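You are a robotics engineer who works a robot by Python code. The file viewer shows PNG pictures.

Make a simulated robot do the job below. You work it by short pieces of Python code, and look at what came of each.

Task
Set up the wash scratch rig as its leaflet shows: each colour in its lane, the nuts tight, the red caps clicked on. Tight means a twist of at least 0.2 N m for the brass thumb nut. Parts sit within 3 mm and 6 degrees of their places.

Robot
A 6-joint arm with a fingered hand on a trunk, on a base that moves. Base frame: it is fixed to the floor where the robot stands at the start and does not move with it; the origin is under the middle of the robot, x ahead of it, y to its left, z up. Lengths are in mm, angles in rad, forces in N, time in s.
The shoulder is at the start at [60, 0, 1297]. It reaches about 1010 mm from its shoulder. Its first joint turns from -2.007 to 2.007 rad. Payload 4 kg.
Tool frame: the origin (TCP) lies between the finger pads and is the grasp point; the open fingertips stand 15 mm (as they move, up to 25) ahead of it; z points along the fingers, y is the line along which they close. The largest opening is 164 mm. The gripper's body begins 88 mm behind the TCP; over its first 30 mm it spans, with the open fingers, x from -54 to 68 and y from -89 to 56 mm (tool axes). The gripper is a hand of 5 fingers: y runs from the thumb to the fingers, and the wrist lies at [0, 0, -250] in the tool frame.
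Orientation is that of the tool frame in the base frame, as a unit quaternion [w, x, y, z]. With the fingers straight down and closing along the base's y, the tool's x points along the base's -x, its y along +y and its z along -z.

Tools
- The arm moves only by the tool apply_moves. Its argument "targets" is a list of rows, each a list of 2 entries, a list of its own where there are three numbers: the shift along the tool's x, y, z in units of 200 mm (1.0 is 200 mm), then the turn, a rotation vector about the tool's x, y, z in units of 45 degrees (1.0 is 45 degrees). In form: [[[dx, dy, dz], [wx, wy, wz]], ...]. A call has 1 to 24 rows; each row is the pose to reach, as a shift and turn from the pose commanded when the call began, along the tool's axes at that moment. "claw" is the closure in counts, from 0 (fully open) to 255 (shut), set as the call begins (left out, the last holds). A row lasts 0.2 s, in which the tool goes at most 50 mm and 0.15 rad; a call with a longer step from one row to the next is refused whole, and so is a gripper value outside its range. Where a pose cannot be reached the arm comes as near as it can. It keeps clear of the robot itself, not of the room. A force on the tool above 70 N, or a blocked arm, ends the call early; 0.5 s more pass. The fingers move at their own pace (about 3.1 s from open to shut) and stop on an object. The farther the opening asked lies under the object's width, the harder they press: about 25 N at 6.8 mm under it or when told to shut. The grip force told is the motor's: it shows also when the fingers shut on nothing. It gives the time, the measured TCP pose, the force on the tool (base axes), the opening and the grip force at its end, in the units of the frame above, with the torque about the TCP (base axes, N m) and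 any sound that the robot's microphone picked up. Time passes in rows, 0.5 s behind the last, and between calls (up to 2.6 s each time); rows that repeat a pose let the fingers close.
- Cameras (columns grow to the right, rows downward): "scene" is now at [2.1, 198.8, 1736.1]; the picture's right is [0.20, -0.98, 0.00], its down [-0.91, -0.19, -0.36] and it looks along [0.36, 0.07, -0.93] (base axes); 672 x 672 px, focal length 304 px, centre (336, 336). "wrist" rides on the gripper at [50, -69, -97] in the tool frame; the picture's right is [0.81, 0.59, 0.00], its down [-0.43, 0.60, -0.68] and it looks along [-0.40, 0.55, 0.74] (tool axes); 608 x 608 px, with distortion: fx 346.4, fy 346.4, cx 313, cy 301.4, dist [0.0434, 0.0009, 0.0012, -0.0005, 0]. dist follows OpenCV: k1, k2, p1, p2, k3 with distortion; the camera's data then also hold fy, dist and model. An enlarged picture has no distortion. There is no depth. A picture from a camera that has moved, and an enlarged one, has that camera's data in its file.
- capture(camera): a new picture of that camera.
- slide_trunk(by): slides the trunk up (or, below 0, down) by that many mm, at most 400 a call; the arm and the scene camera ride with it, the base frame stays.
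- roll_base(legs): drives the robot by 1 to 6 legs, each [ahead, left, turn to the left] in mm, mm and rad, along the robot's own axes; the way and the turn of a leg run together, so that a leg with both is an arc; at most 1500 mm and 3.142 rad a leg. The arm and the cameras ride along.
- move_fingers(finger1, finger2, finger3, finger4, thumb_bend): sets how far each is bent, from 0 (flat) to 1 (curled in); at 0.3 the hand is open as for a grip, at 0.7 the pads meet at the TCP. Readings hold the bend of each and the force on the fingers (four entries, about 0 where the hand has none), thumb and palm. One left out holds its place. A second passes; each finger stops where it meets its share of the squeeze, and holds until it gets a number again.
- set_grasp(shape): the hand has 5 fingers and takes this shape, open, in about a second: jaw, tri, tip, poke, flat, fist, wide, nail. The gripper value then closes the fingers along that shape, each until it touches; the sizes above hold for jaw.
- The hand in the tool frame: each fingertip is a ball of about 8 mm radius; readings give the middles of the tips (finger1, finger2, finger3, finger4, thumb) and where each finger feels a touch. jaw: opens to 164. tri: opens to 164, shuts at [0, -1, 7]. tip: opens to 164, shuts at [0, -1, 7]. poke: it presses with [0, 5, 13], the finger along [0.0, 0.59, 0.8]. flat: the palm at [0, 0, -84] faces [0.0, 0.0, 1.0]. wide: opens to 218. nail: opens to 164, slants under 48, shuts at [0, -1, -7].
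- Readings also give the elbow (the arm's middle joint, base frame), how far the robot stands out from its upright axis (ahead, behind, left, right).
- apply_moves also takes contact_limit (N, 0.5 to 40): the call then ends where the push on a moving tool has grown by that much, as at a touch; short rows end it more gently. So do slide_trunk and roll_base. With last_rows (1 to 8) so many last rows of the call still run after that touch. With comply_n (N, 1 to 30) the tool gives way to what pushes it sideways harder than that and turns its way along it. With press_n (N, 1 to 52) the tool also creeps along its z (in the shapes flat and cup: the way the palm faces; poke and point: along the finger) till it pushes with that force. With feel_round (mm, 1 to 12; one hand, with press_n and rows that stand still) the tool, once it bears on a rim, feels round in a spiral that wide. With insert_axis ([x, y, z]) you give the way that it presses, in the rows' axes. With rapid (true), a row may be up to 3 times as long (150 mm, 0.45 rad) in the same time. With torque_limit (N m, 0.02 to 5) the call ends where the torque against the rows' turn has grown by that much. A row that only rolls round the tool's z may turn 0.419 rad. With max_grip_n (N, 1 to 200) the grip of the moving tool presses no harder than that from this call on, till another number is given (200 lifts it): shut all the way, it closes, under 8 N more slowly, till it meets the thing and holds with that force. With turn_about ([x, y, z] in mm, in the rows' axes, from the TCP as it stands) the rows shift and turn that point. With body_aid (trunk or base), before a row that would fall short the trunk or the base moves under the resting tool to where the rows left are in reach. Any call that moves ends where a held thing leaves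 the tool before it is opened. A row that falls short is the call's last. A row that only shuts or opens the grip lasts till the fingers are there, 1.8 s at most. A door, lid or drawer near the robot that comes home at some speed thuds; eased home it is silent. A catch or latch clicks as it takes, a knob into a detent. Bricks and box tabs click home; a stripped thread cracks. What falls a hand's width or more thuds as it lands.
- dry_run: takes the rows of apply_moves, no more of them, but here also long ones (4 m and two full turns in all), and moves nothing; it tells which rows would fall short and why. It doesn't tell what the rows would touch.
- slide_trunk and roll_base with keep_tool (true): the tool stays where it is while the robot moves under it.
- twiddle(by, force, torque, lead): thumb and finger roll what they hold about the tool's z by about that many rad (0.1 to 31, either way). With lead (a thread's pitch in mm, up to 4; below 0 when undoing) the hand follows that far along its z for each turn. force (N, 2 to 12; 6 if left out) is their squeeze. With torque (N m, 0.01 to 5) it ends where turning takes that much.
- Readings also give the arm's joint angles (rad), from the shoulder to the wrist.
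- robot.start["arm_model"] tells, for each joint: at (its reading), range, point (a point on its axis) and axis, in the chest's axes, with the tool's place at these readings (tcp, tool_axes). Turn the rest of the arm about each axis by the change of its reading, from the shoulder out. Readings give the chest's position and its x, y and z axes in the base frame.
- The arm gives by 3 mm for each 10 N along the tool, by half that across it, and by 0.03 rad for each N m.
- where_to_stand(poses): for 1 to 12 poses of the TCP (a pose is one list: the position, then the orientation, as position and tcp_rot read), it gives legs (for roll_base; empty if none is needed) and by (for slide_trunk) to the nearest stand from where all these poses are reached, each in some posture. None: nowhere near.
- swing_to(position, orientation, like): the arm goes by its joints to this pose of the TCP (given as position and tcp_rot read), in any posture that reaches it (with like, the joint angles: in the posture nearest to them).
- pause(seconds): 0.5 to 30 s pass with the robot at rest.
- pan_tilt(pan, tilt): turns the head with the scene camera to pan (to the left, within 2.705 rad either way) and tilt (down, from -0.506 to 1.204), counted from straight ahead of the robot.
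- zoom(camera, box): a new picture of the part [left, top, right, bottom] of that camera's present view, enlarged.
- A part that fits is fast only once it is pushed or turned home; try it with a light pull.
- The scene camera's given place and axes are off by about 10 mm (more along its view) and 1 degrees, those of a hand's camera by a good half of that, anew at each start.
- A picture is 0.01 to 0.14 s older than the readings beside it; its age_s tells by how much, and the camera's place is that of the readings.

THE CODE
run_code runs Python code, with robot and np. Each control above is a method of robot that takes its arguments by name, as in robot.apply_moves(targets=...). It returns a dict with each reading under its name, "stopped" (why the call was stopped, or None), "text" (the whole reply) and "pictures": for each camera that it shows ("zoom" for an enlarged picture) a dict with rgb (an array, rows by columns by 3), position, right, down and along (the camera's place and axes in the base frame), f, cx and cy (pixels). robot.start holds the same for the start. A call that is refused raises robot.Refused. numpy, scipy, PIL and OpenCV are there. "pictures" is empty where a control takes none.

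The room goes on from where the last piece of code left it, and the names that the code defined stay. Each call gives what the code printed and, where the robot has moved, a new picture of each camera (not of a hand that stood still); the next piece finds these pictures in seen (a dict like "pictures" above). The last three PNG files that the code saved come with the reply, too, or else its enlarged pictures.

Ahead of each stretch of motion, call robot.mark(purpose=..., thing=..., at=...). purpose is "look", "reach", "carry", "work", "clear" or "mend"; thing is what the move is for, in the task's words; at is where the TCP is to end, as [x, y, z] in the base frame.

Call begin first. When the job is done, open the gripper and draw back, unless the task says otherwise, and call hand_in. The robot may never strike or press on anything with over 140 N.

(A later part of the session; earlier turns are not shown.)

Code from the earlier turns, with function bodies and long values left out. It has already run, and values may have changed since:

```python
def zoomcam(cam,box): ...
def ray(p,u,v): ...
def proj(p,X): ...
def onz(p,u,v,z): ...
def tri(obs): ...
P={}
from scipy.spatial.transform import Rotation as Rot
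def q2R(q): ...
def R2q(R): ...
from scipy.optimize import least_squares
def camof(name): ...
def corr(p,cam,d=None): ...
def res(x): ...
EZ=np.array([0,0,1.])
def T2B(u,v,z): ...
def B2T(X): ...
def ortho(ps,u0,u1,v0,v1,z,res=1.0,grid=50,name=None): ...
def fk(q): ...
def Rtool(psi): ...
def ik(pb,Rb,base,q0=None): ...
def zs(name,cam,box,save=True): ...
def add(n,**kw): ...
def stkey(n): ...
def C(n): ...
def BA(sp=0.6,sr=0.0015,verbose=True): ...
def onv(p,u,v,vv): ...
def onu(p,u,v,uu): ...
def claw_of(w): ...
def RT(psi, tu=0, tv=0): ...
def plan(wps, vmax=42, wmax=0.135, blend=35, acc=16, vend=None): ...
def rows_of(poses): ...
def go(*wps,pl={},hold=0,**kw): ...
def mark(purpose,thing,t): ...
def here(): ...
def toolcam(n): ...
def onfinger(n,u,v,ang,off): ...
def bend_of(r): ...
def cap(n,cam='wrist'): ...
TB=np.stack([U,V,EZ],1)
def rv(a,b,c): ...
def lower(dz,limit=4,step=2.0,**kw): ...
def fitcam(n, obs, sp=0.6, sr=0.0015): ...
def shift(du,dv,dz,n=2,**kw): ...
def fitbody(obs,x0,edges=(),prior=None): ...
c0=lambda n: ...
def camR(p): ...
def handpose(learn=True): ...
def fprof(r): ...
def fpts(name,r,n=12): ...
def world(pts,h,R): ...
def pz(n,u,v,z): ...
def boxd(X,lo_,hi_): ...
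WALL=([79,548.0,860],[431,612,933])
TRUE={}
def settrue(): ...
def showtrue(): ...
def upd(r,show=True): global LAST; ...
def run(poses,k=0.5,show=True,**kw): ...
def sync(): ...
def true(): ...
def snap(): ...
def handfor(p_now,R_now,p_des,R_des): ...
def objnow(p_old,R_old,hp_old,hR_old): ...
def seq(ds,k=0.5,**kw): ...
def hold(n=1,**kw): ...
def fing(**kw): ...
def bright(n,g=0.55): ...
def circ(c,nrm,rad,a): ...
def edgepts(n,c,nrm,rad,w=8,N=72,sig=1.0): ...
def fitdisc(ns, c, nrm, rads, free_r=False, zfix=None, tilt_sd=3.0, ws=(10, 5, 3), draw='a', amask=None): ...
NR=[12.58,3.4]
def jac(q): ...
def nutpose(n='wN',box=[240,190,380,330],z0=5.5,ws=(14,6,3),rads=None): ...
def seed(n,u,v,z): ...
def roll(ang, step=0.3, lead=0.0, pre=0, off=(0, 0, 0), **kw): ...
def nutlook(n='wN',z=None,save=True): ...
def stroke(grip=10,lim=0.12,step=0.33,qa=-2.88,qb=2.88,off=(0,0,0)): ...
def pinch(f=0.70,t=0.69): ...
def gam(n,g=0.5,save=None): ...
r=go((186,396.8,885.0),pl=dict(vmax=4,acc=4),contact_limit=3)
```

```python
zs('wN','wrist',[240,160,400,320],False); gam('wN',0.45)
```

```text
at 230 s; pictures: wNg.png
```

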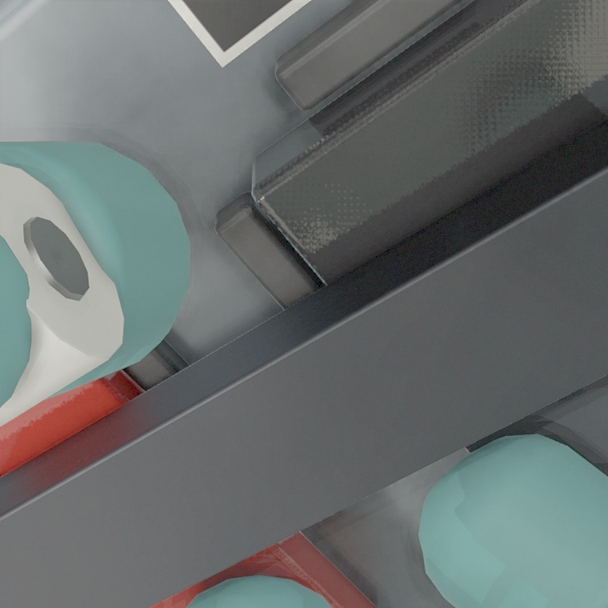

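```python
print('black edge',pz('wN',262,203,871.5),pz('wN',322,280,871.5),pz('wN',470,450,871.5))
print('red edge',pz('wN',122,375,871.5),pz('wN',300,535,871.5),pz('wN',372,605,871.5))
print('ridge',[pz('wN',219,228,z) for z in (867,869)],[pz('wN',285,306,z) for z in (867,869)])
print('bar',pz('wN',300,340,879.6),pz('wN',400,478,879.6), true())
```

```text
black edge [171.5 377.5 871.5] [171.8 387.7 871.5] [171.4 414.8 871.5]
red edge [195.2 384.5 871.5] [193.7 413.9 871.5] [193.5 428.4 871.5]
ridge [array([178.1, 379.1, 867. ]), array([177.3, 378.2, 869. ])] [array([178.3, 390.2, 867. ]), array([177.5, 389.2, 869. ])]
bar [174.6 387.6 879.6] [176.4 407.6 879.6] [186.1 396.7 888.9]
at 230 s; pictures: none, as the robot has not moved
```

```python
r=go((187.5,397.3,893,82),pl=dict(vmax=6,acc=6))
fing(finger1=0,finger4=0,finger3=0,finger2=bend_of(26),thumb_bend=bend_of(26))
r=go((189.3,398.0,890,72),(189.3,398.0,884.6),pl=dict(vmax=5,acc=4,blend=3),contact_limit=4)
print(r['fingertips'])
```

```text
t=230.9 [187.7 396.8 893.1] psi 81.94 tilt [0.05, 0.13] F [ 0.9  0.2 -0.1] Tq [0.01, -0.0, -0.01] w 36.3 g 0.1 ff [0.0, 0.0, 0.0, 0.1, 0.1, 0.0]
   err [ 0.2 -0.5  0.1] [0.13, -0.05, -0.06]
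t=232.1 [187.6 397.3 893.3] psi 81.99 tilt [0.06, 0.11] F [ 0.5 -1.   0.1] Tq [0.01, -0.02, 0.01] w 97.9 g 0.1 ff [0.1, 0.1, 0.0, 0.0, 0.0, 0.1]
   | mean force: [0.06, 0.1, 0.03]
   tips [[110.7, -35.9, -8.6], [15.5, 21.7, 5.8], [-28.1, 39.3, 9.5], [-114.6, -37.2, -12.8], [0.5, -26.6, 6.7]] [0.0, 0.61, 0.5, 0.0, 0.61]
t=233.2 [188.1 398.2 892. ] psi 75.00 tilt [-0.15, 0.3] F [-0.4 -0.   0.8] Tq [-0.02, -0.01, -0.03] w 98.1 g 0.1 ff [0.0, 0.0, 0.0, 0.1, 0.0, 0.0]
   | stopped in row 3: the force on the tool changed by as much as was asked; the commanded pose now lies on the row's line, as far along as the tool got
[[112.4, -35.5, -10.2], [15.5, 21.7, 5.8], [-43.8, 59.1, 9.4], [-112.2, -35.9, -11.3], [0.5, -26.6, 6.7]]
at 233 s; pictures: scene, wrist
```

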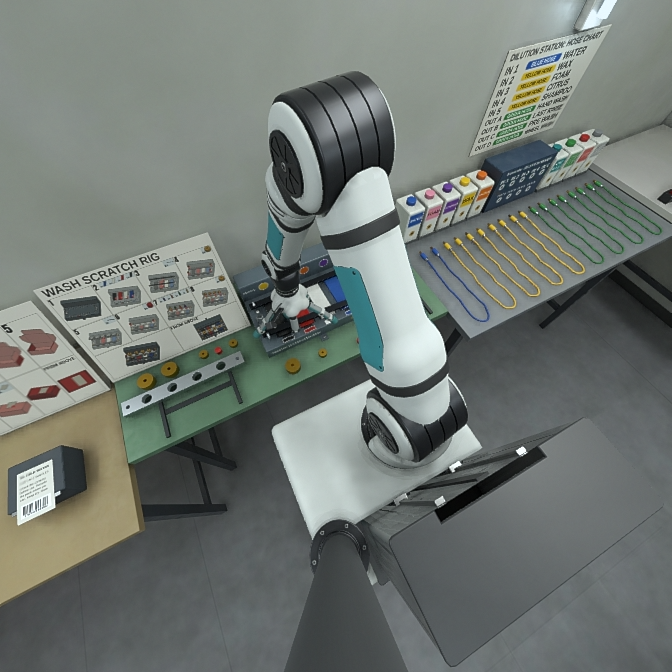

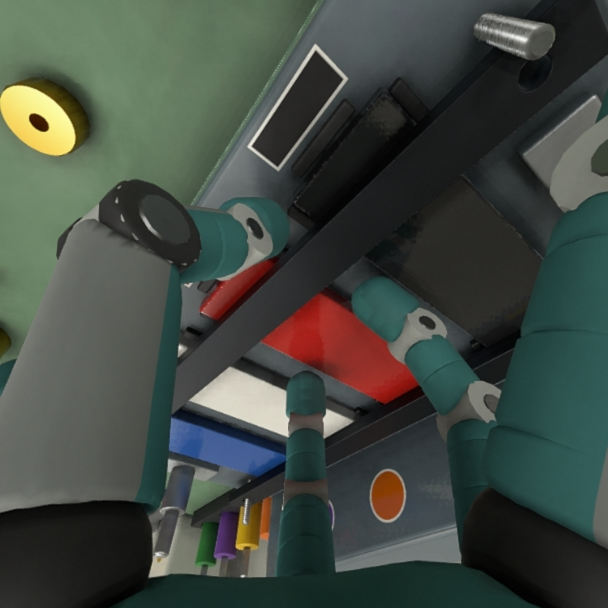

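```python
r=upd(robot.pause(seconds=1.3));print(r['fingertips'])
if r['fingertips'][2][2]<0:
    r=go((189.3,398.0,890,72),(189.3,398.0,884.6),pl=dict(vmax=5,acc=4,blend=3),contact_limit=4)
    print(r['fingertips'])
```

```text
t=234.5 [187.8 398.3 892.2] psi 75.02 tilt [-0.17, 0.29] F [-0.1  0.  -0.4] Tq [0.02, -0.02, -0.04] w 98.4 g 0.1 ff [0.0, 0.0, 0.1, 0.1, 0.0, 0.0]
   | mean force: [-0.06, -0.16, 0.07]
[[112.4, -35.5, -10.2], [15.5, 21.7, 5.8], [-61.1, 83.7, -1.1], [-112.2, -35.9, -11.3], [0.5, -26.6, 6.7]]
t=235.4 [187.8 397.6 885.8] psi 72.53 tilt [-0.05, 0.29] F [0.8 0.5 0.5] Tq [0.0, -0.04, 0.02] w 100.6 g 0.1 ff [0.1, 0.0, 0.1, 0.0, 0.1, 0.0]
   err [-1.5 -0.4  1.2] [0.29, 0.05, 0.53]
[[113.3, -37.2, -11.0], [15.5, 21.7, 5.8], [-68.7, 94.1, -10.5], [-112.2, -35.9, -11.3], [0.5, -26.6, 6.7]]
at 235 s; pictures: scene, wrist
```

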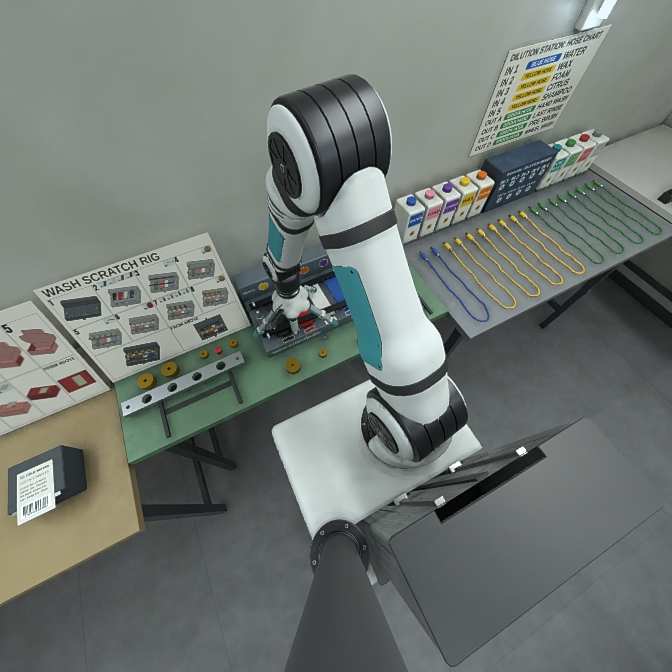

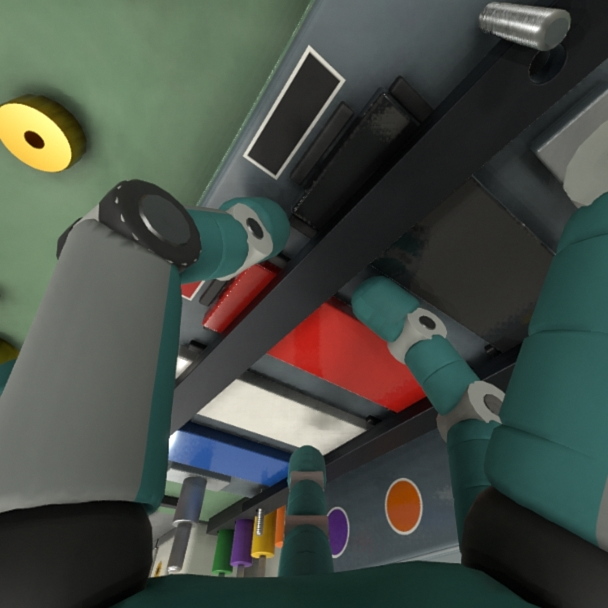

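```python
r=go((189.3,398.0,883.9),pl=dict(vmax=4,acc=4),contact_limit=4,max_grip_n=10)
r=fing(finger2=0.69,thumb_bend=0.69);print(r.get('touch'))
```

```text
t=236.1 [188.9 397.8 883.8] psi 72.58 tilt [-0.11, 0.21] F [-0.2 -0.1  0.1] Tq [-0.02, -0.01, 0.0] w 104.5 g 0.0 ff [0.0, 0.1, 0.0, 0.1, 0.0, 0.0]
   err [-0.4 -0.2 -0.1] [0.06, 0.08, 0.32]
t=237.4 [188.7 397.5 884.2] psi 72.59 tilt [-0.11, 0.21] F [-0.  -0.3  2.1] Tq [-0.01, -0.02, -0.02] w 108.1 g 2.7 ff [0.0, 2.0, 0.0, 0.1, 2.8, 0.0]
   | mean force: [-0.27, 0.03, 0.17]
   | touch: [-, [8.8, 9.8, 7.6], -, -, [2.0, -8.4, 7.7]]
   tips [[117.9, -38.9, -17.5], [11.5, 16.8, 7.5], [-69.2, 94.6, -11.2], [-112.2, -35.9, -11.3], [-0.6, -15.0, 8.1]] [0.0, 0.64, 0.0, 0.0, 0.69]
[None, [8.8, 9.8, 7.6], None, None, [2.0, -8.4, 7.7]]
at 237 s; pictures: scene, wrist
```

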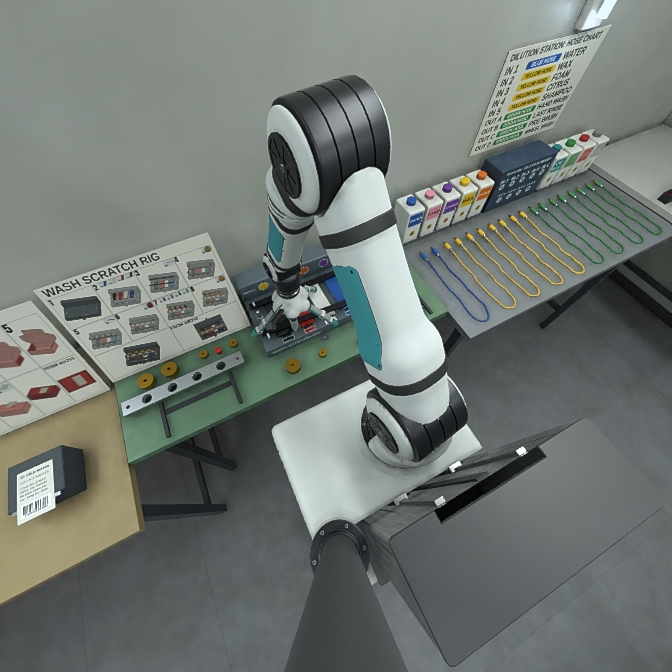

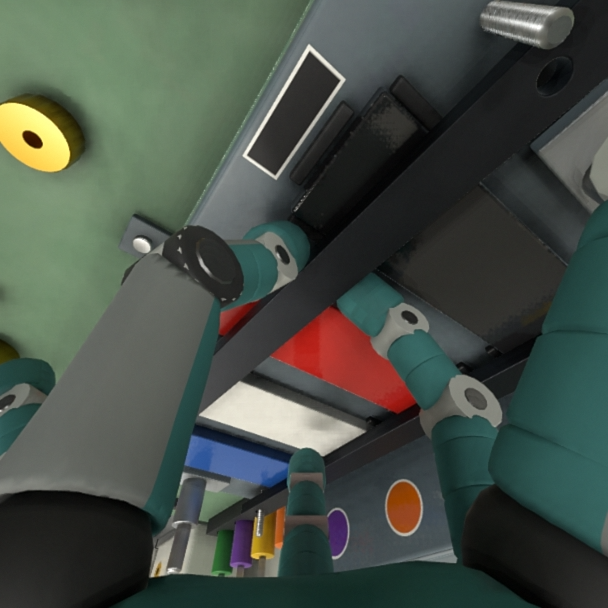

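```python
r=fing(finger2=0.71,thumb_bend=0.73);print(r.get('touch'))
zs('wN','wrist',[468,0,608,140],False); gam('wN',0.55);
```

```text
t=238.3 [190.1 396.8 884.9] psi 72.46 tilt [-0.18, 0.49] F [-0.3 -0.9  2.4] Tq [0.11, 0.06, -0.05] w 111.2 g 9.9 ff [0.0, 10.3, 0.0, 0.0, 8.3, 0.0]
   | mean force: [-0.79, -0.19, 1.38]
   | touch: [-, [13.5, 15.4, 12.1], -, -, [0.8, -1.5, 6.3]]
   tips [[120.3, -39.1, -18.1], [13.1, 20.7, 9.7], [-69.2, 94.6, -11.2], [-112.2, -35.9, -11.3], [0.3, -7.3, 6.2]] [0.0, 0.6, 0.0, 0.0, 0.69]
[None, [13.5, 15.4, 12.1], None, None, [0.8, -1.5, 6.3]]
at 238 s; pictures: scene, wrist, wNg.png
```

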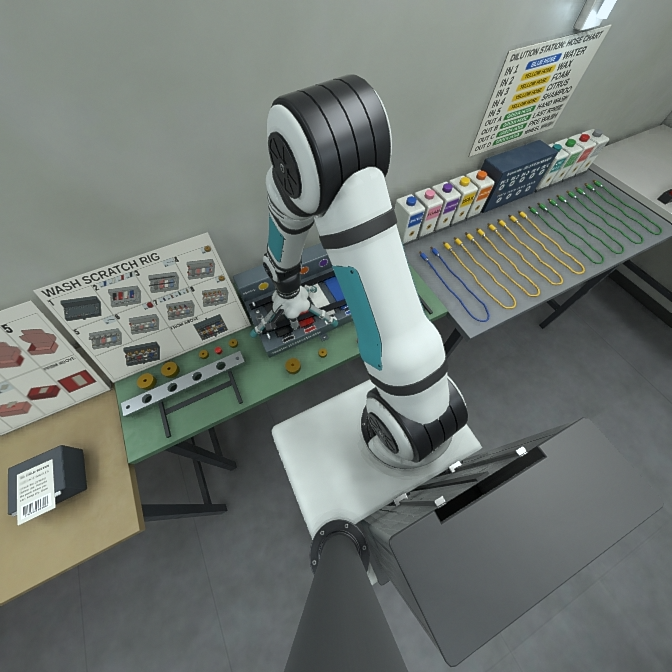

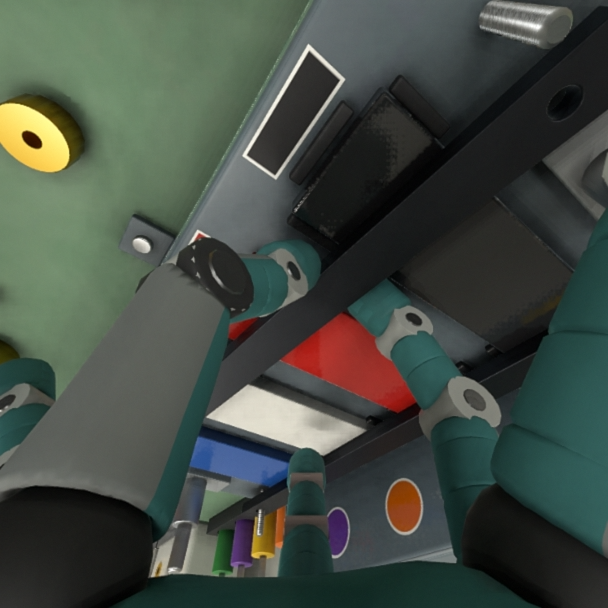

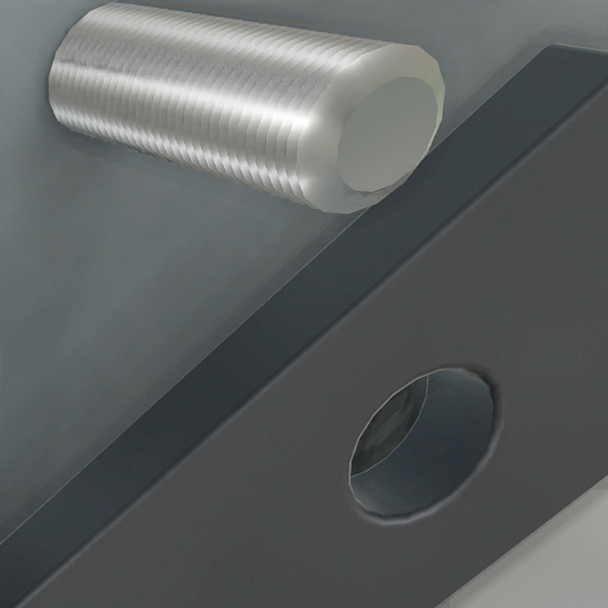

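```python
c,nn=fitdisc('wN',seed('wN',424,444,879.6),EZ,[4.2],ws=(8,4),zfix=(879.6,0.5),draw=None)
h0=B2T(c);st=pz('wN',389,134,896.6);print('hole',h0,'stud',st)
sync();S0=snap();hp0=true().copy();hR0=TRUE['R'].copy()
PIV=np.array([382.5,391.5,871.5]);FRS=np.array([409.3,390.5,0])
def barD(lift,yaw):
    A=Rot.from_rotvec([0,lift,0]).as_matrix();Bz=Rot.from_rotvec([0,0,yaw]).as_matrix()
    f=lambda p: FRS+Bz@(PIV+A@(np.array(p)-PIV)-FRS)
    return f,TB@(Bz@A)@TB.T
yaw=(h0[1]-st[1])/309.6;la=28/284
f,D=barD(la,yaw);print('hole goes to',f(h0),'hand',f(hp0))
w=[]
for l,y in ((la*0.95,yaw*0.25),(la,yaw)):
    f,D=barD(l,y);w.append((*f(hp0),D@hR0))
r=go(*w,pl=dict(vmax=8,acc=5,blend=5),contact_limit=6);print(r.get('touch'))
zs('wN','wrist',[468,30,608,170],False); gam('wN',0.55);
```

```text
disc [102.  412.3 879.6] lean [-0.5, 3.1] r [4.06] inl 0.79
hole [102.  412.3 879.6] stud [100.3 387.8 896.6]
hole goes to [103.4 388.1 907.2] hand [192.5 379.6 903.7]
t=240.1 [191.8 379.9 903.1] psi 76.66 tilt [-5.5, -0.47] F [-0.1  0.4 -0.4] Tq [0.01, 0.02, -0.09] w 111.6 g 7.0 ff [0.0, 6.2, 0.0, 0.1, 6.4, 0.0]
   | touch: [-, [12.7, 18.4, 10.9], -, -, [1.1, 1.1, 4.3]]
   err [-0.7  0.2 -0.6] [-0.54, -0.35, -0.36]
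[None, [12.7, 18.4, 10.9], None, None, [1.1, 1.1, 4.3]]
at 240 s; pictures: scene, wrist, wNg.png
```

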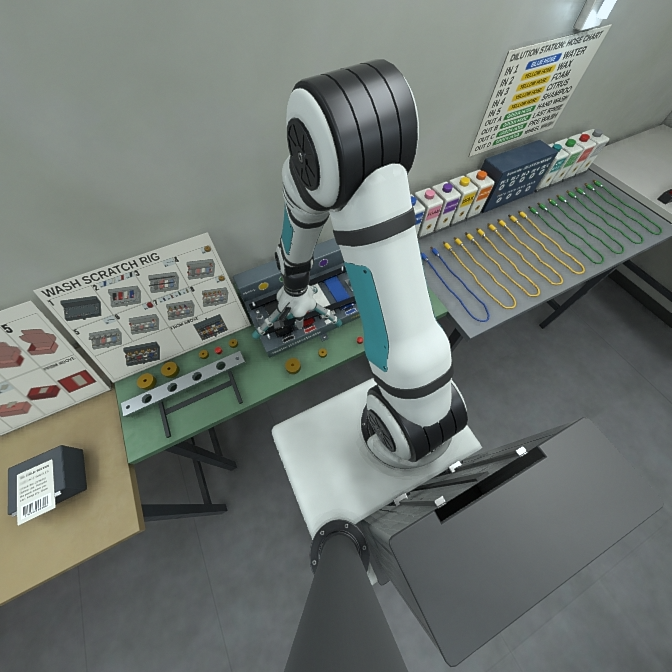

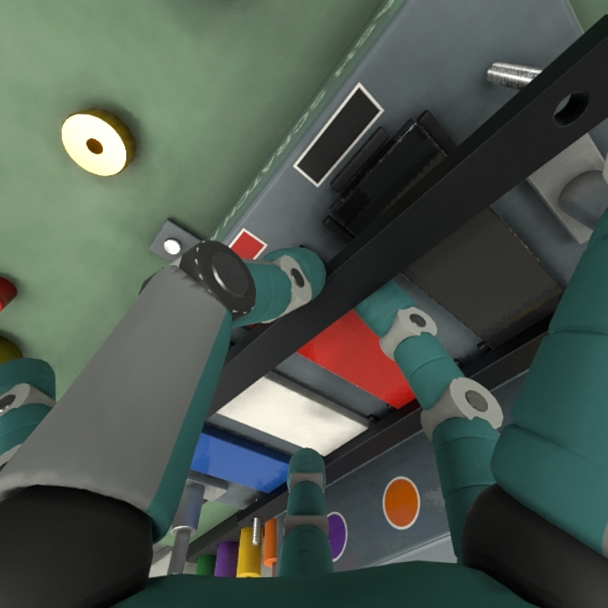

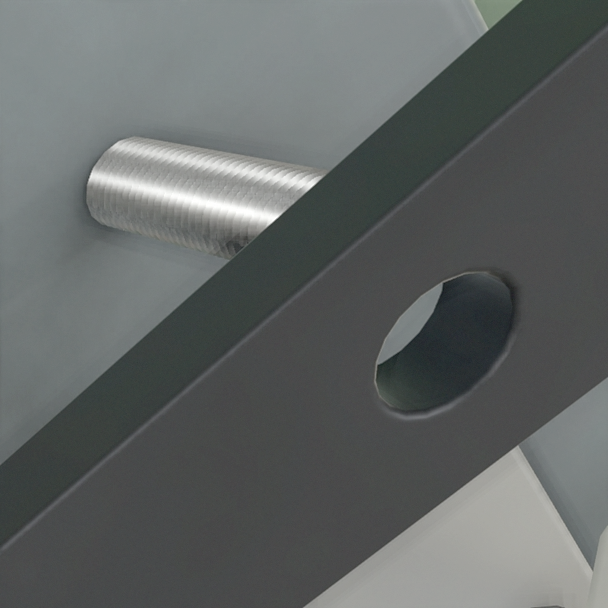

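```python
print('base',pz('wN',120,182,864.7))
for z in (900,903,905,907,910): print(z,pz('wN',446,343,z))
c,nn=fitdisc('wN',seed('wN',446,343,905),T2B(0.09,0,1),[4.06],ws=(8,4,2),draw='a')
print(proj(C('wN'),[T2B(100.3,387.8,z) for z in (864.7,885,896.6,906)]))
zs('sA','scene',[250,305,300,355],False); gam('sA',0.5);
```

```text
base [100.1 387.2 864.7]
900 [100.1 395.3 900. ]
903 [101.2 393.3 903. ]
905 [101.9 392.  905. ]
907 [102.6 390.7 907. ]
910 [103.6 388.7 910. ]
  disc [100.4 395.1 900.4] lean [4.1, 3.8] r [4.06] inl 0.80
[[122.1 189.9]
 [259.1 223.1]
 [357.7 247. ]
 [452.3 270. ]]
at 240 s; pictures: a.png, sAg.png
```

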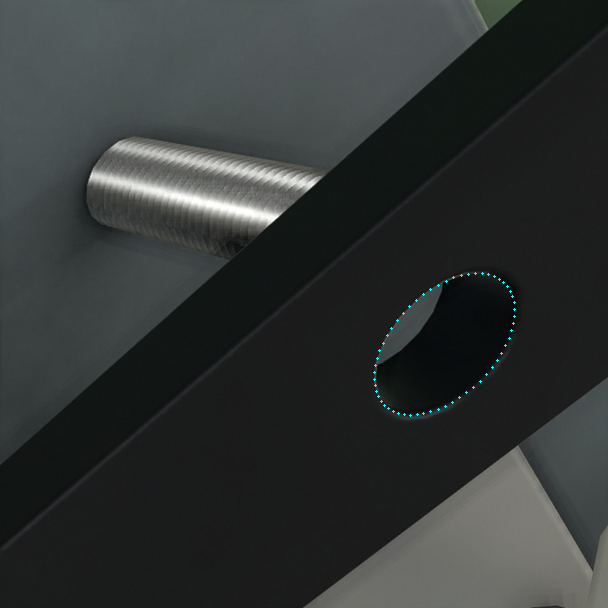

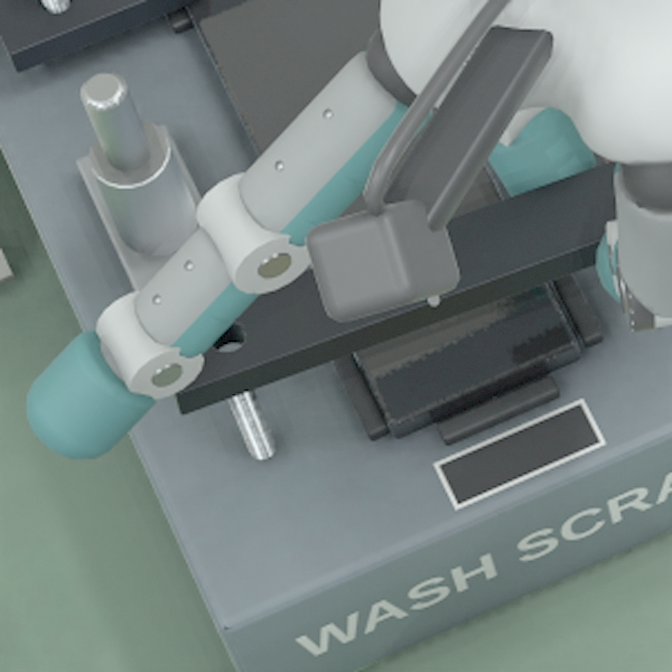

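```python
X,e=tri([(C('wN'),446,343),(C('sA'),229,335)]);print(B2T(X),e)
X,e=tri([(C('wN'),120,184),(C('sA'),262,449)]);print('base',B2T(X),e)
for z in (903,905,907): print(z,pz('sA',229,335,z))
print(pz('sA',262,449,864.7))
```

```text
[102.4 391.7 906.6] [0.6316145984542711, 0.6316145984541919]
base [ 99.8 388.  864.5] [0.5950971986257344, 0.5950971986256103]
903 [102.5 394.7 903. ]
905 [102.4 393.5 905. ]
907 [102.4 392.2 907. ]
[ 99.6 388.5 864.7]
at 240 s; pictures: none, as the robot has not moved
```

```python
r=seq([(-0.7,-1.5,0),(-1.3,-2.9,-0.5)],contact_limit=5);print(r.get('touch'))
zs('wN','wrist',[468,30,608,170],False); gam('wN',0.55);
zs('sA','scene',[250,305,300,355],False); gam('sA',0.5);
```

```text
t=240.9 [189.8 377.9 902. ] psi 76.71 tilt [-5.47, -0.52] F [ 1.5  0.4 -0.3] Tq [0.01, -0.01, -0.08] w 111.6 g 5.9 ff [0.1, 6.1, 0.0, 0.0, 6.2, 0.1]
   | touch: [-, [13.7, 18.2, 10.8], -, -, [1.4, 0.5, 3.5]]
   err [-1.1  1.  -0.9] [-0.32, -0.21, -0.13]
[None, [13.7, 18.2, 10.8], None, None, [1.4, 0.5, 3.5]]
at 241 s; pictures: scene, wrist, wNg.png, sAg.png
```

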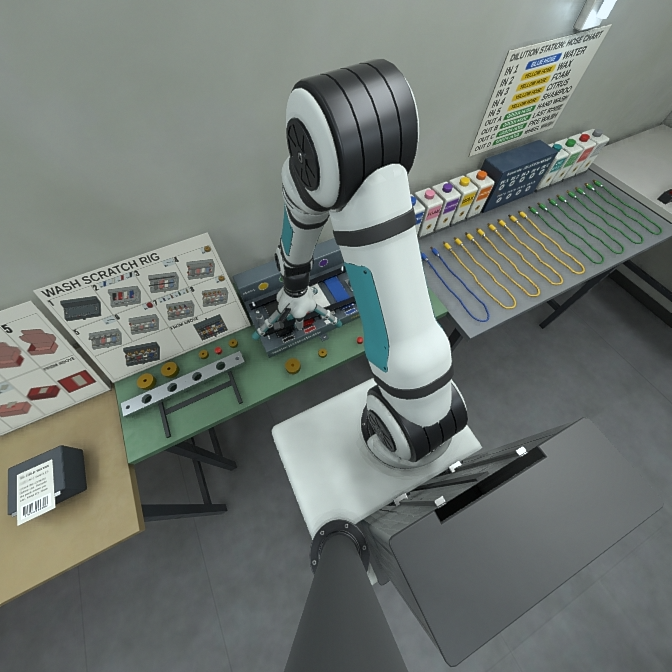

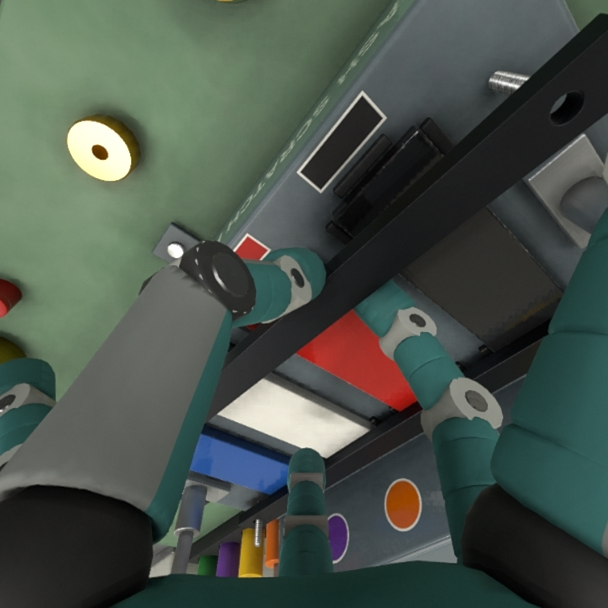

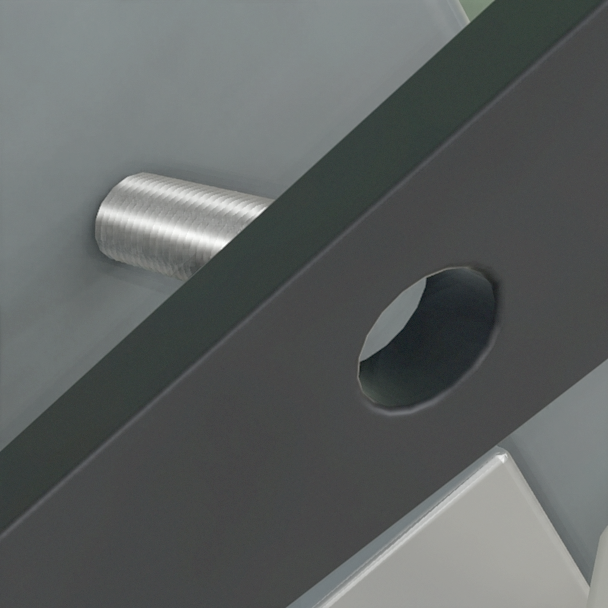

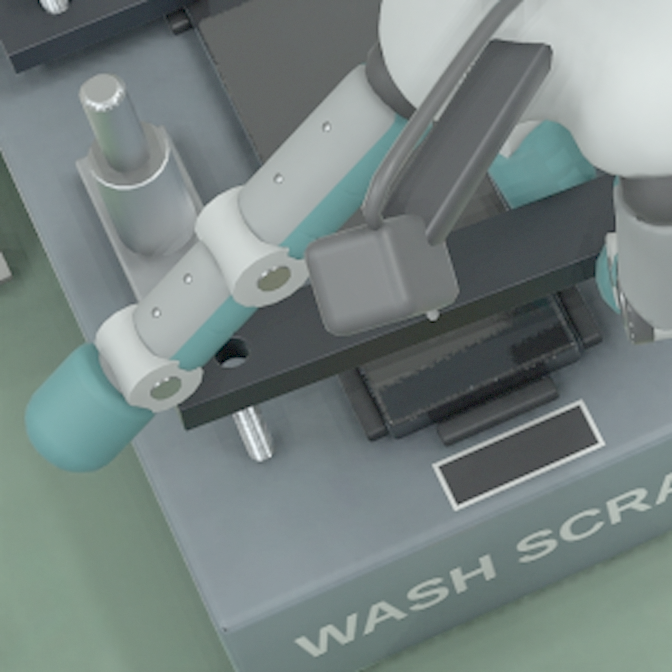

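```python
X,e=tri([(C('wN'),428,339),(C('sA'),232,352)]);print(B2T(X),e)
X,e=tri([(C('wN'),129,218),(C('sA'),260,450)]);print('base',B2T(X),e)
c,nn=fitdisc('wN',seed('wN',428,339,905.5),T2B(0.09,0.1,1),[4.25],ws=(8,4,2),draw=None,tilt_sd=8)
```

```text
[101.7 387.1 907.6] [0.5978964589240211, 0.5978964589238328]
base [ 99.5 386.9 866.8] [0.5290882213696841, 0.529088221369574]
  disc [ 97.6 394.6 895.2] lean [3.9, 4.5] r [4.25] inl 0.79
at 241 s; pictures: none, as the robot has not moved
```

```python
hp1=true().copy();hR1=TRUE['R'].copy()
w=[]
for l in (-la*0.3,-la*0.6):
    f,D=barD(l,0);w.append((*(f(hp1)+[0.3,0,0]),D@hR1))
print(w[-1][:3])
r=go(*w,pl=dict(vmax=4,acc=4,blend=5),contact_limit=3);print(r.get('touch'))
zs('wN','wrist',[468,30,608,170],False); gam('wN',0.55);
```

```text
(np.float64(188.59377481125694), np.float64(377.88270057172645), np.float64(890.5651543635179))
t=242.2 [188.8 378.8 890.7] psi 76.68 tilt [-2.37, -0.74] F [ 1.2 -1.6  0.3] Tq [0.07, 0.04, -0.08] w 111.6 g 7.2 ff [0.0, 5.9, 0.1, 0.0, 7.9, 0.1]
   | touch: [-, [13.0, 17.5, 10.6], -, -, [1.0, -0.3, 3.8]]
   err [0.2 0.9 0.2] [-0.22, 0.3, 0.05]
[None, [13.0, 17.5, 10.6], None, None, [1.0, -0.3, 3.8]]
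at 242 s; pictures: scene, wrist, wNg.png
```

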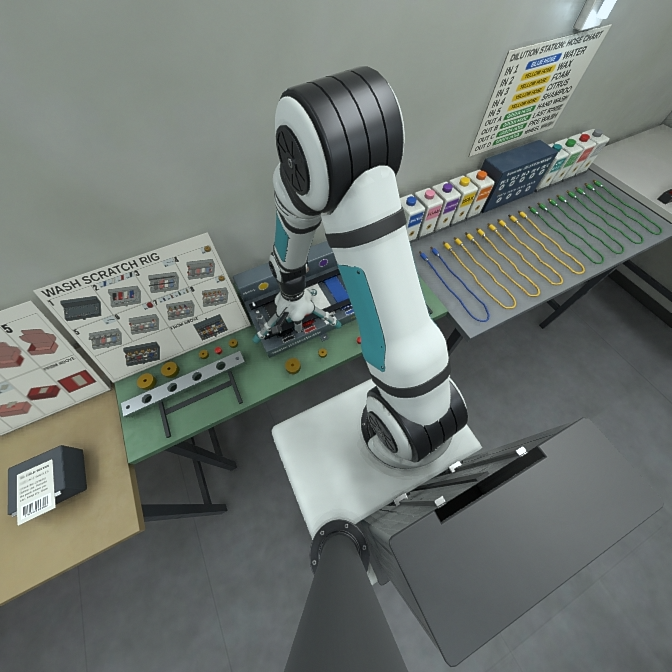

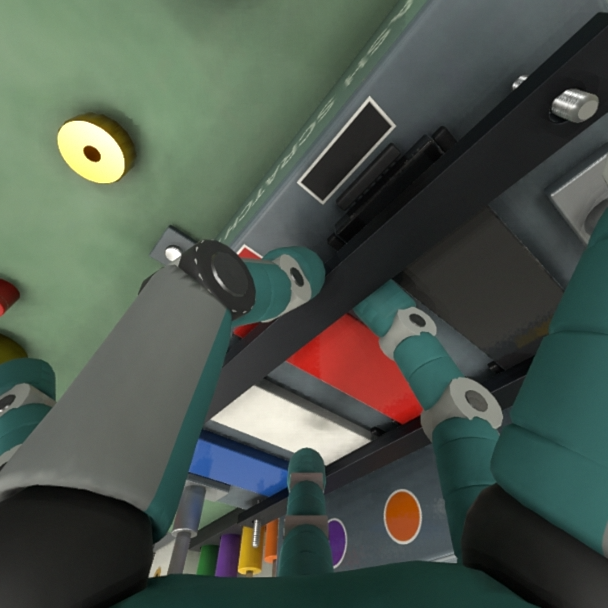

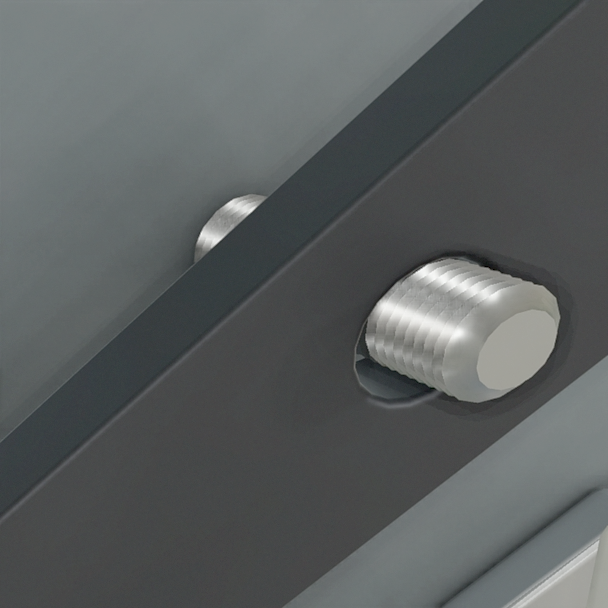

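```python
f,D=barD(-la*0.95,0)
r=go((*(f(hp1)+[1.0,0.8,0]),D@hR1),pl=dict(vmax=4,acc=4),contact_limit=3)
mark('clear','front clamp bar',(190,379,915))
sync()
r=hold(2,w=54,max_grip_n=10);print(r['fingertips'])
```

```text
t=243.3 [188.3 378.7 886.2] psi 76.34 tilt [-1.07, -0.25] F [ 1.3 -0.  -0.7] Tq [0.07, 0.0, -0.06] w 111.5 g 6.2 ff [0.0, 6.7, 0.0, 0.1, 6.8, 0.1]
   | touch: [-, [13.2, 18.0, 11.8], -, -, [1.1, 0.5, 3.8]]
   | stopped in row 2: the force on the tool changed by as much as was asked; the commanded pose now lies on the row's line, as far along as the tool got
t=245.0 [188.2 379.3 886.3] psi 76.45 tilt [-1.05, -0.39] F [ 0.3  0.5 -0.3] Tq [-0.01, 0.01, 0.02] w 59.9 g 0.0 ff [0.0, 0.2, 0.0, 0.0, 0.1, 0.1]
   | mean force: [0.18, -0.31, -0.11]
   err [-0.1  0.5  0.1] [-0.14, -0.01, 0.11]
[[115.9, -37.7, -14.3], [16.6, 24.3, 7.5], [-58.1, 80.2, 1.0], [-112.2, -35.9, -11.3], [0.1, -17.0, 6.6]]
at 245 s; pictures: scene, wrist
```

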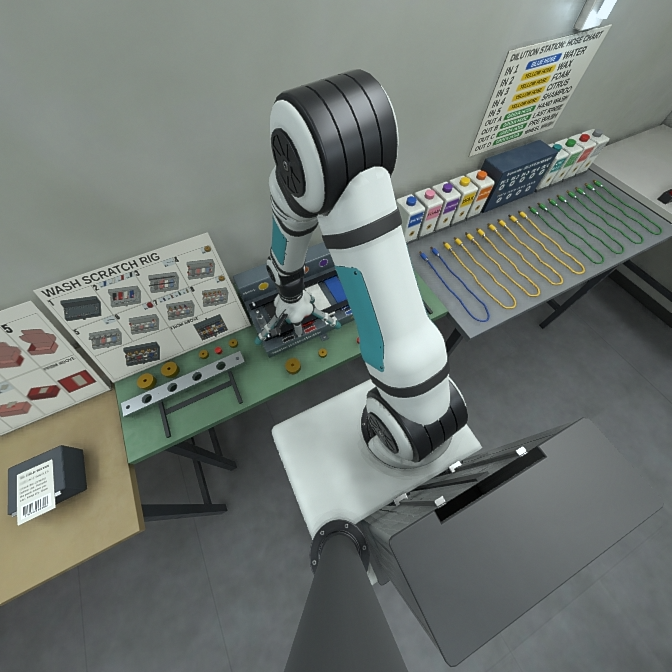

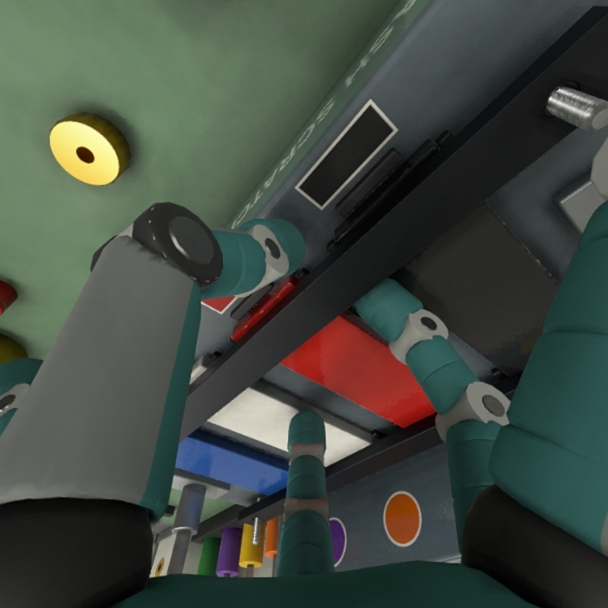

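```python
mark('reach','thumb nut',(226.2,290.4,837.8))
r=go((188.2,381.5,897),(190,378,915),(226.2,292,895,90),(226.2,290.4,858),pl=dict(vmax=26,acc=10,vend=8,blend=20),w=37)
print(r['fingertips'])
zs('sA','scene',[240,250,380,390],False); gam('sA',0.7)
print(WALL); print({k:np.round(B2T(v),1).tolist() for k,v in P.items()})
```

```text
t=247.4 [225.8 291.8 859.2] psi 90.31 tilt [0.33, -0.42] F [-0.5  0.4  0.7] Tq [0.03, -0.0, -0.01] w 39.9 g 0.1 ff [0.1, 0.0, 0.0, 0.0, 0.0, 0.0]
   err [-0.4  1.4  1.2] [-0.42, -0.33, 0.31]
[[113.6, -37.5, -11.0], [15.0, 19.9, 5.9], [-17.3, 25.1, 6.6], [-111.3, -36.3, -10.3], [0.8, -25.0, 6.1]]
([79, 548.0, 860], [431, 612, 933])
{'red_fr': [634.6, 267.6, 835.3], 'red_fl': [485.1, 266.1, 835.3], 'red_bl': [484.9, 310.5, 835.3], 'red_br': [634.9, 310.8, 835.4], 'blue_fr': [634.0, 334.5, 835.3], 'blue_fl': [484.8, 333.6, 835.3], 'blue_bl': [484.6, 377.5, 835.3], 'blue_br': [634.5, 378.2, 835.3], 'blk_fr': [634.1, 401.9, 835.3], 'blk_fl': [484.4, 400.8, 835.4], 'blk_bl': [484.2, 444.2, 835.3], 'blk_br': [633.7, 445.8, 835.4], 'wh_fr': [616.0, 490.8, 843.6], 'wh_fl': [468.4, 512.6, 837.8], 'wh_bl': [474.8, 554.4, 827.3], 'wh_br': [622.5, 531.9, 833.4], 'wt1': [409.6, 285.3, 839.0], 'cap1': [348.0, 276.9, 832.7], 'nut1': [295.3, 287.8, 832.1], 'nut2': [226.2, 290.4, 832.1], 'screw': [254.9, 339.5, 825.9], 'postR': [409.2, 452.9, 924.0], 'studFR': [409.3, 390.5, 896.6], 'studBR': [408.7, 514.5, 896.5], 'hg': [627.4, 594.7, 903.4], 'hp': [579.1, 593.5, 903.4], 'hy': [531.7, 593.2, 903.3], 'ho': [483.3, 592.9, 903.4], 'lb1': [377.4, 356.3, 864.6], 'lb2': [341.6, 356.4, 864.7], 'lb3': [341.5, 369.0, 864.7], 'lb4': [377.7, 369.0, 864.6], 'lr1': [237.8, 355.5, 864.6], 'lr2': [202.0, 355.5, 864.7], 'lr3': [201.9, 368.3, 864.7], 'lr4': [237.7, 368.3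, 864.7], 'lk1': [167.8, 355.2, 864.7], 'lk2': [132.1, 355.5, 864.7], 'lk3': [132.2, 367.8, 864.6], 'lk4': [168.1, 367.8, 864.6], 'studFL': [100.0, 388.4, 896.5], 'postL': [99.3, 450.8, 924.0], 'studBL': [99.2, 512.5, 896.6], 'nut3': [-5.0, 445.1, 832.1], 'nut4': [-96.3, 449.2, 832.1], 'cap2': [-53.0, 441.1, 832.6], 'wt3': [-196.6, 442.7, 839.0], 'brR': [-8.0, 380.4, 845.4], 'wt2': [129.2, 290.1, 839.0], 'wt4': [-265.2, 436.7, 839.0], 'brL': [-317.6, 375.5, 845.4], 'b1R': [10.9, 311.5, 837.4], 'b1L': [-299.0, 309.5, 837.4], 'b2R': [28.6, 266.2, 837.4], 'b2L': [-280.9, 271.7, 837.4]}
at 247 s; pictures: scene, wrist, sAg.png
```

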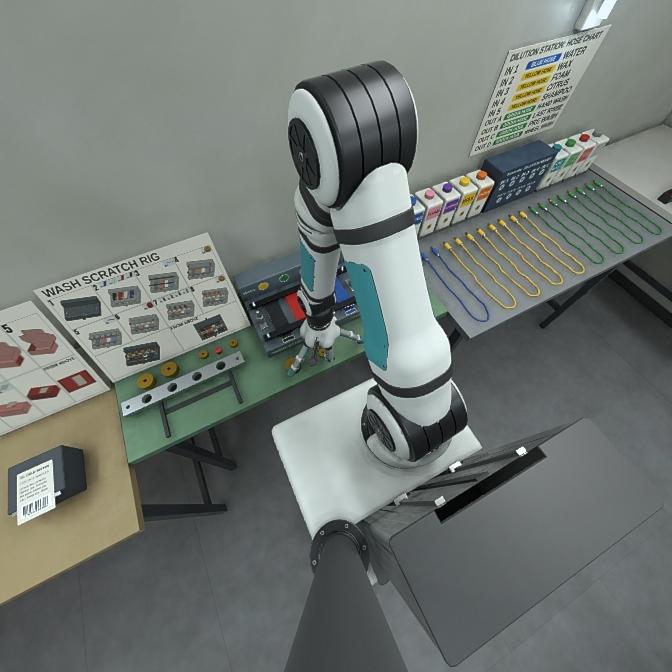

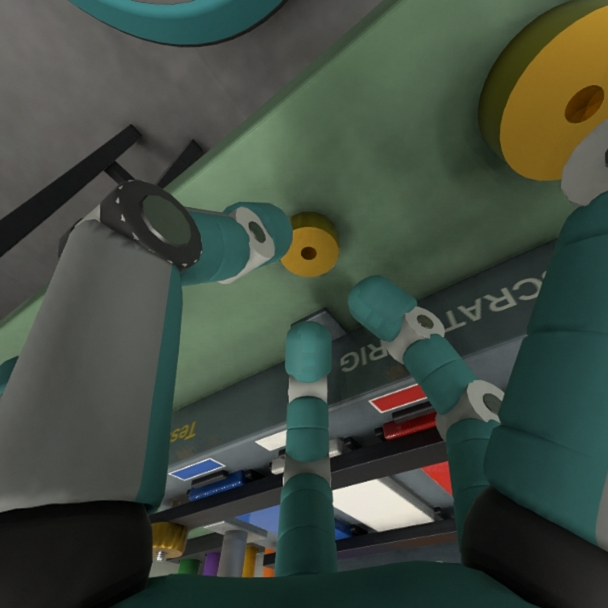

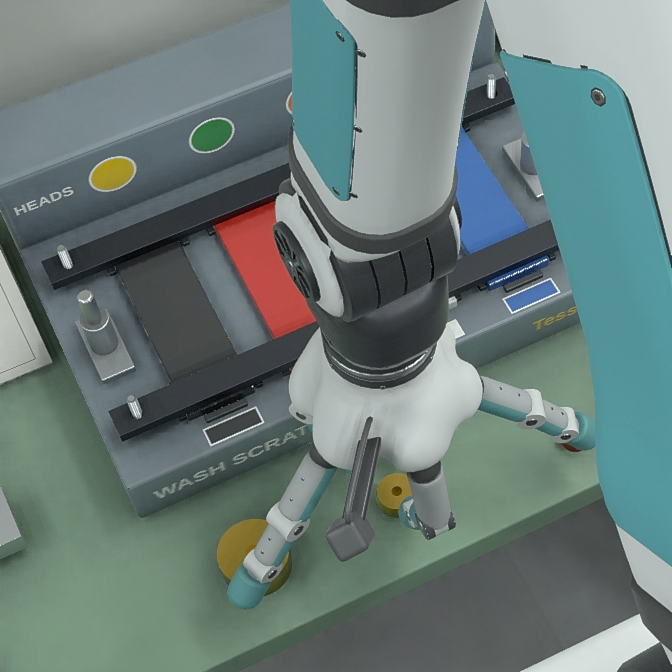

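```python
zs('wN','wrist',[250,190,370,310],False)
c,nn=fitdisc('wN',T2B(226.2,290.4,832.1),EZ,NR,ws=(12,6,3),zfix=(832.1,0.5))
print(TRUE['R'].T@(c-TRUE['p']))
zs('sB','scene',[150,220,290,360])
```

```text
disc [225.6 291.1 832.5] lean [-0.2, -0.1] r [12.58, 3.4] inl 0.99
[ 0.3 -0.5 26.7]
at 247 s; pictures: a.png, sB.png
```

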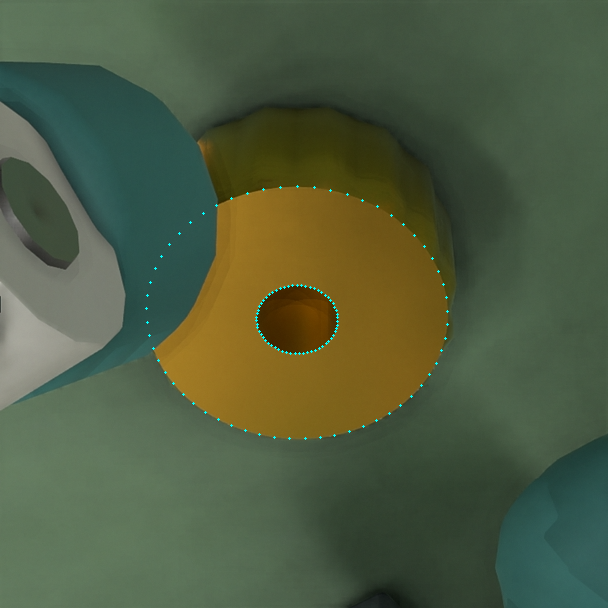

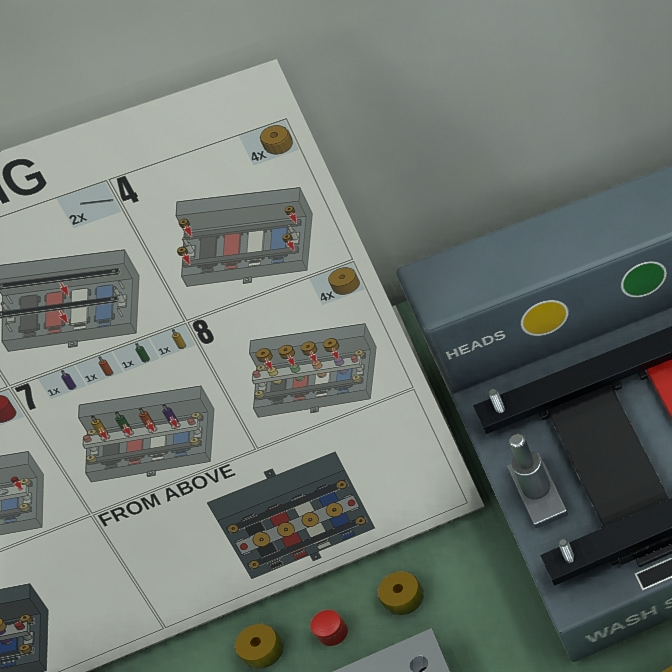

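```python
b=pz('sB',483,505,821);print(b, pz('sB',70,668,821))
o,d=ray(C('sB'),276,60);o=B2T(o);d=TB.T@d
for uu in (b[0]-3,b[0],b[0]+3): t=(uu-o[0])/d[0];print(o+t*d)
print(o)
```

```text
[ 63.6 487.8 821. ] [-208.4  492.1  821. ]
[  60.6  715.3 1019.4]
[  63.6  618.9 1095.8]
[  66.6  522.5 1172.2]
[  85.6  -87.  1655.6]
at 247 s; pictures: none, as the robot has not moved
```

```python
zs('sA','scene',[20,220,260,460])
```

```text
at 247 s; pictures: sA.png
```

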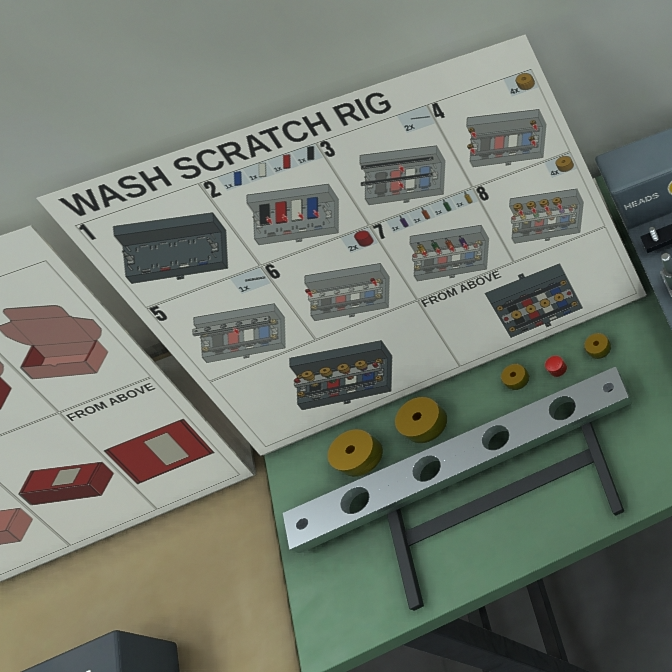

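```python
cs=C('sA')
def lf(x):
    u0,v0,yaw,W,H,ln=x;a=np.array([np.cos(yaw),np.sin(yaw),0]);n=np.array([-np.sin(yaw),np.cos(yaw),0]);up=n*np.sin(ln)+np.array([0,0,np.cos(ln)])
    br=np.array([u0,v0,822.]);return [br,br-W*a,br+H*up,br-W*a+H*up]
ob=np.array([(645,296),(262,455),(526,35),(37,198)])
so=least_squares(lambda x:(proj(cs,[T2B(*p) for p in lf(x)])-ob).ravel(),[64,488,0,410,290,0.4]);print(so.x,so.fun,lf(so.x))
```

```text
[ 63.5 485.1   0.  419.7 300.9   0.5] [ 1.2 -0.1 -0.2 -0.3 -0.9  0.5  0.  -0.1] [array([ 63.5, 485.1, 822. ]), array([-356.2,  483.9,  822. ]), array([  63.1,  633. , 1084.1]), array([-356.6,  631.8, 1084.1])]
at 247 s; pictures: none, as the robot has not moved
```

```python
n2=B2T(c)
Rg=RT(95)
def over(pt,R,off=(-1.3,0.6)):
    # hand position that puts a point seen by the wrist camera on the fingers' axis
    return np.array(pt)-B2T(R@np.array([off[0],off[1],0]))
t=over(n2,Rg);print(t)
r=go((t[0],t[1],837.6,95),pl=dict(vmax=5,acc=4),contact_limit=3)
r=hold(2,w=20,max_grip_n=10)
```

```text
[224.4 290.4 832.5]
t=248.9 [226.7 291.1 836.1] psi 94.98 tilt [0.22, -0.31] F [ 0.1 -0.2  0. ] Tq [0.03, -0.01, 0.0] w 36.2 g 0.0 ff [0.0, 0.1, 0.0, 0.0, 0.0, 0.0]
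   err [ 2.3  0.7 -1.5] [-0.31, -0.22, -0.02]
t=250.2 [226.8 291.2 835.9] psi 94.95 tilt [0.22, -0.32] F [ 0.5  0.3 -0.4] Tq [0.02, -0.01, 0.0] w 25.4 g 10.1 ff [0.0, 5.3, 4.9, 0.0, 8.0, 0.0]
   | mean force: [-0.06, 0.18, 0.23]
   | touch: [-, [7.8, 10.9, 6.4], [-6.6, 10.3, 6.7], -, [1.2, -13.5, 6.5]]
   err [ 1.2  0.4 -1. ] [-0.17, -0.11, -0.04]
at 250 s; pictures: scene, wrist
```

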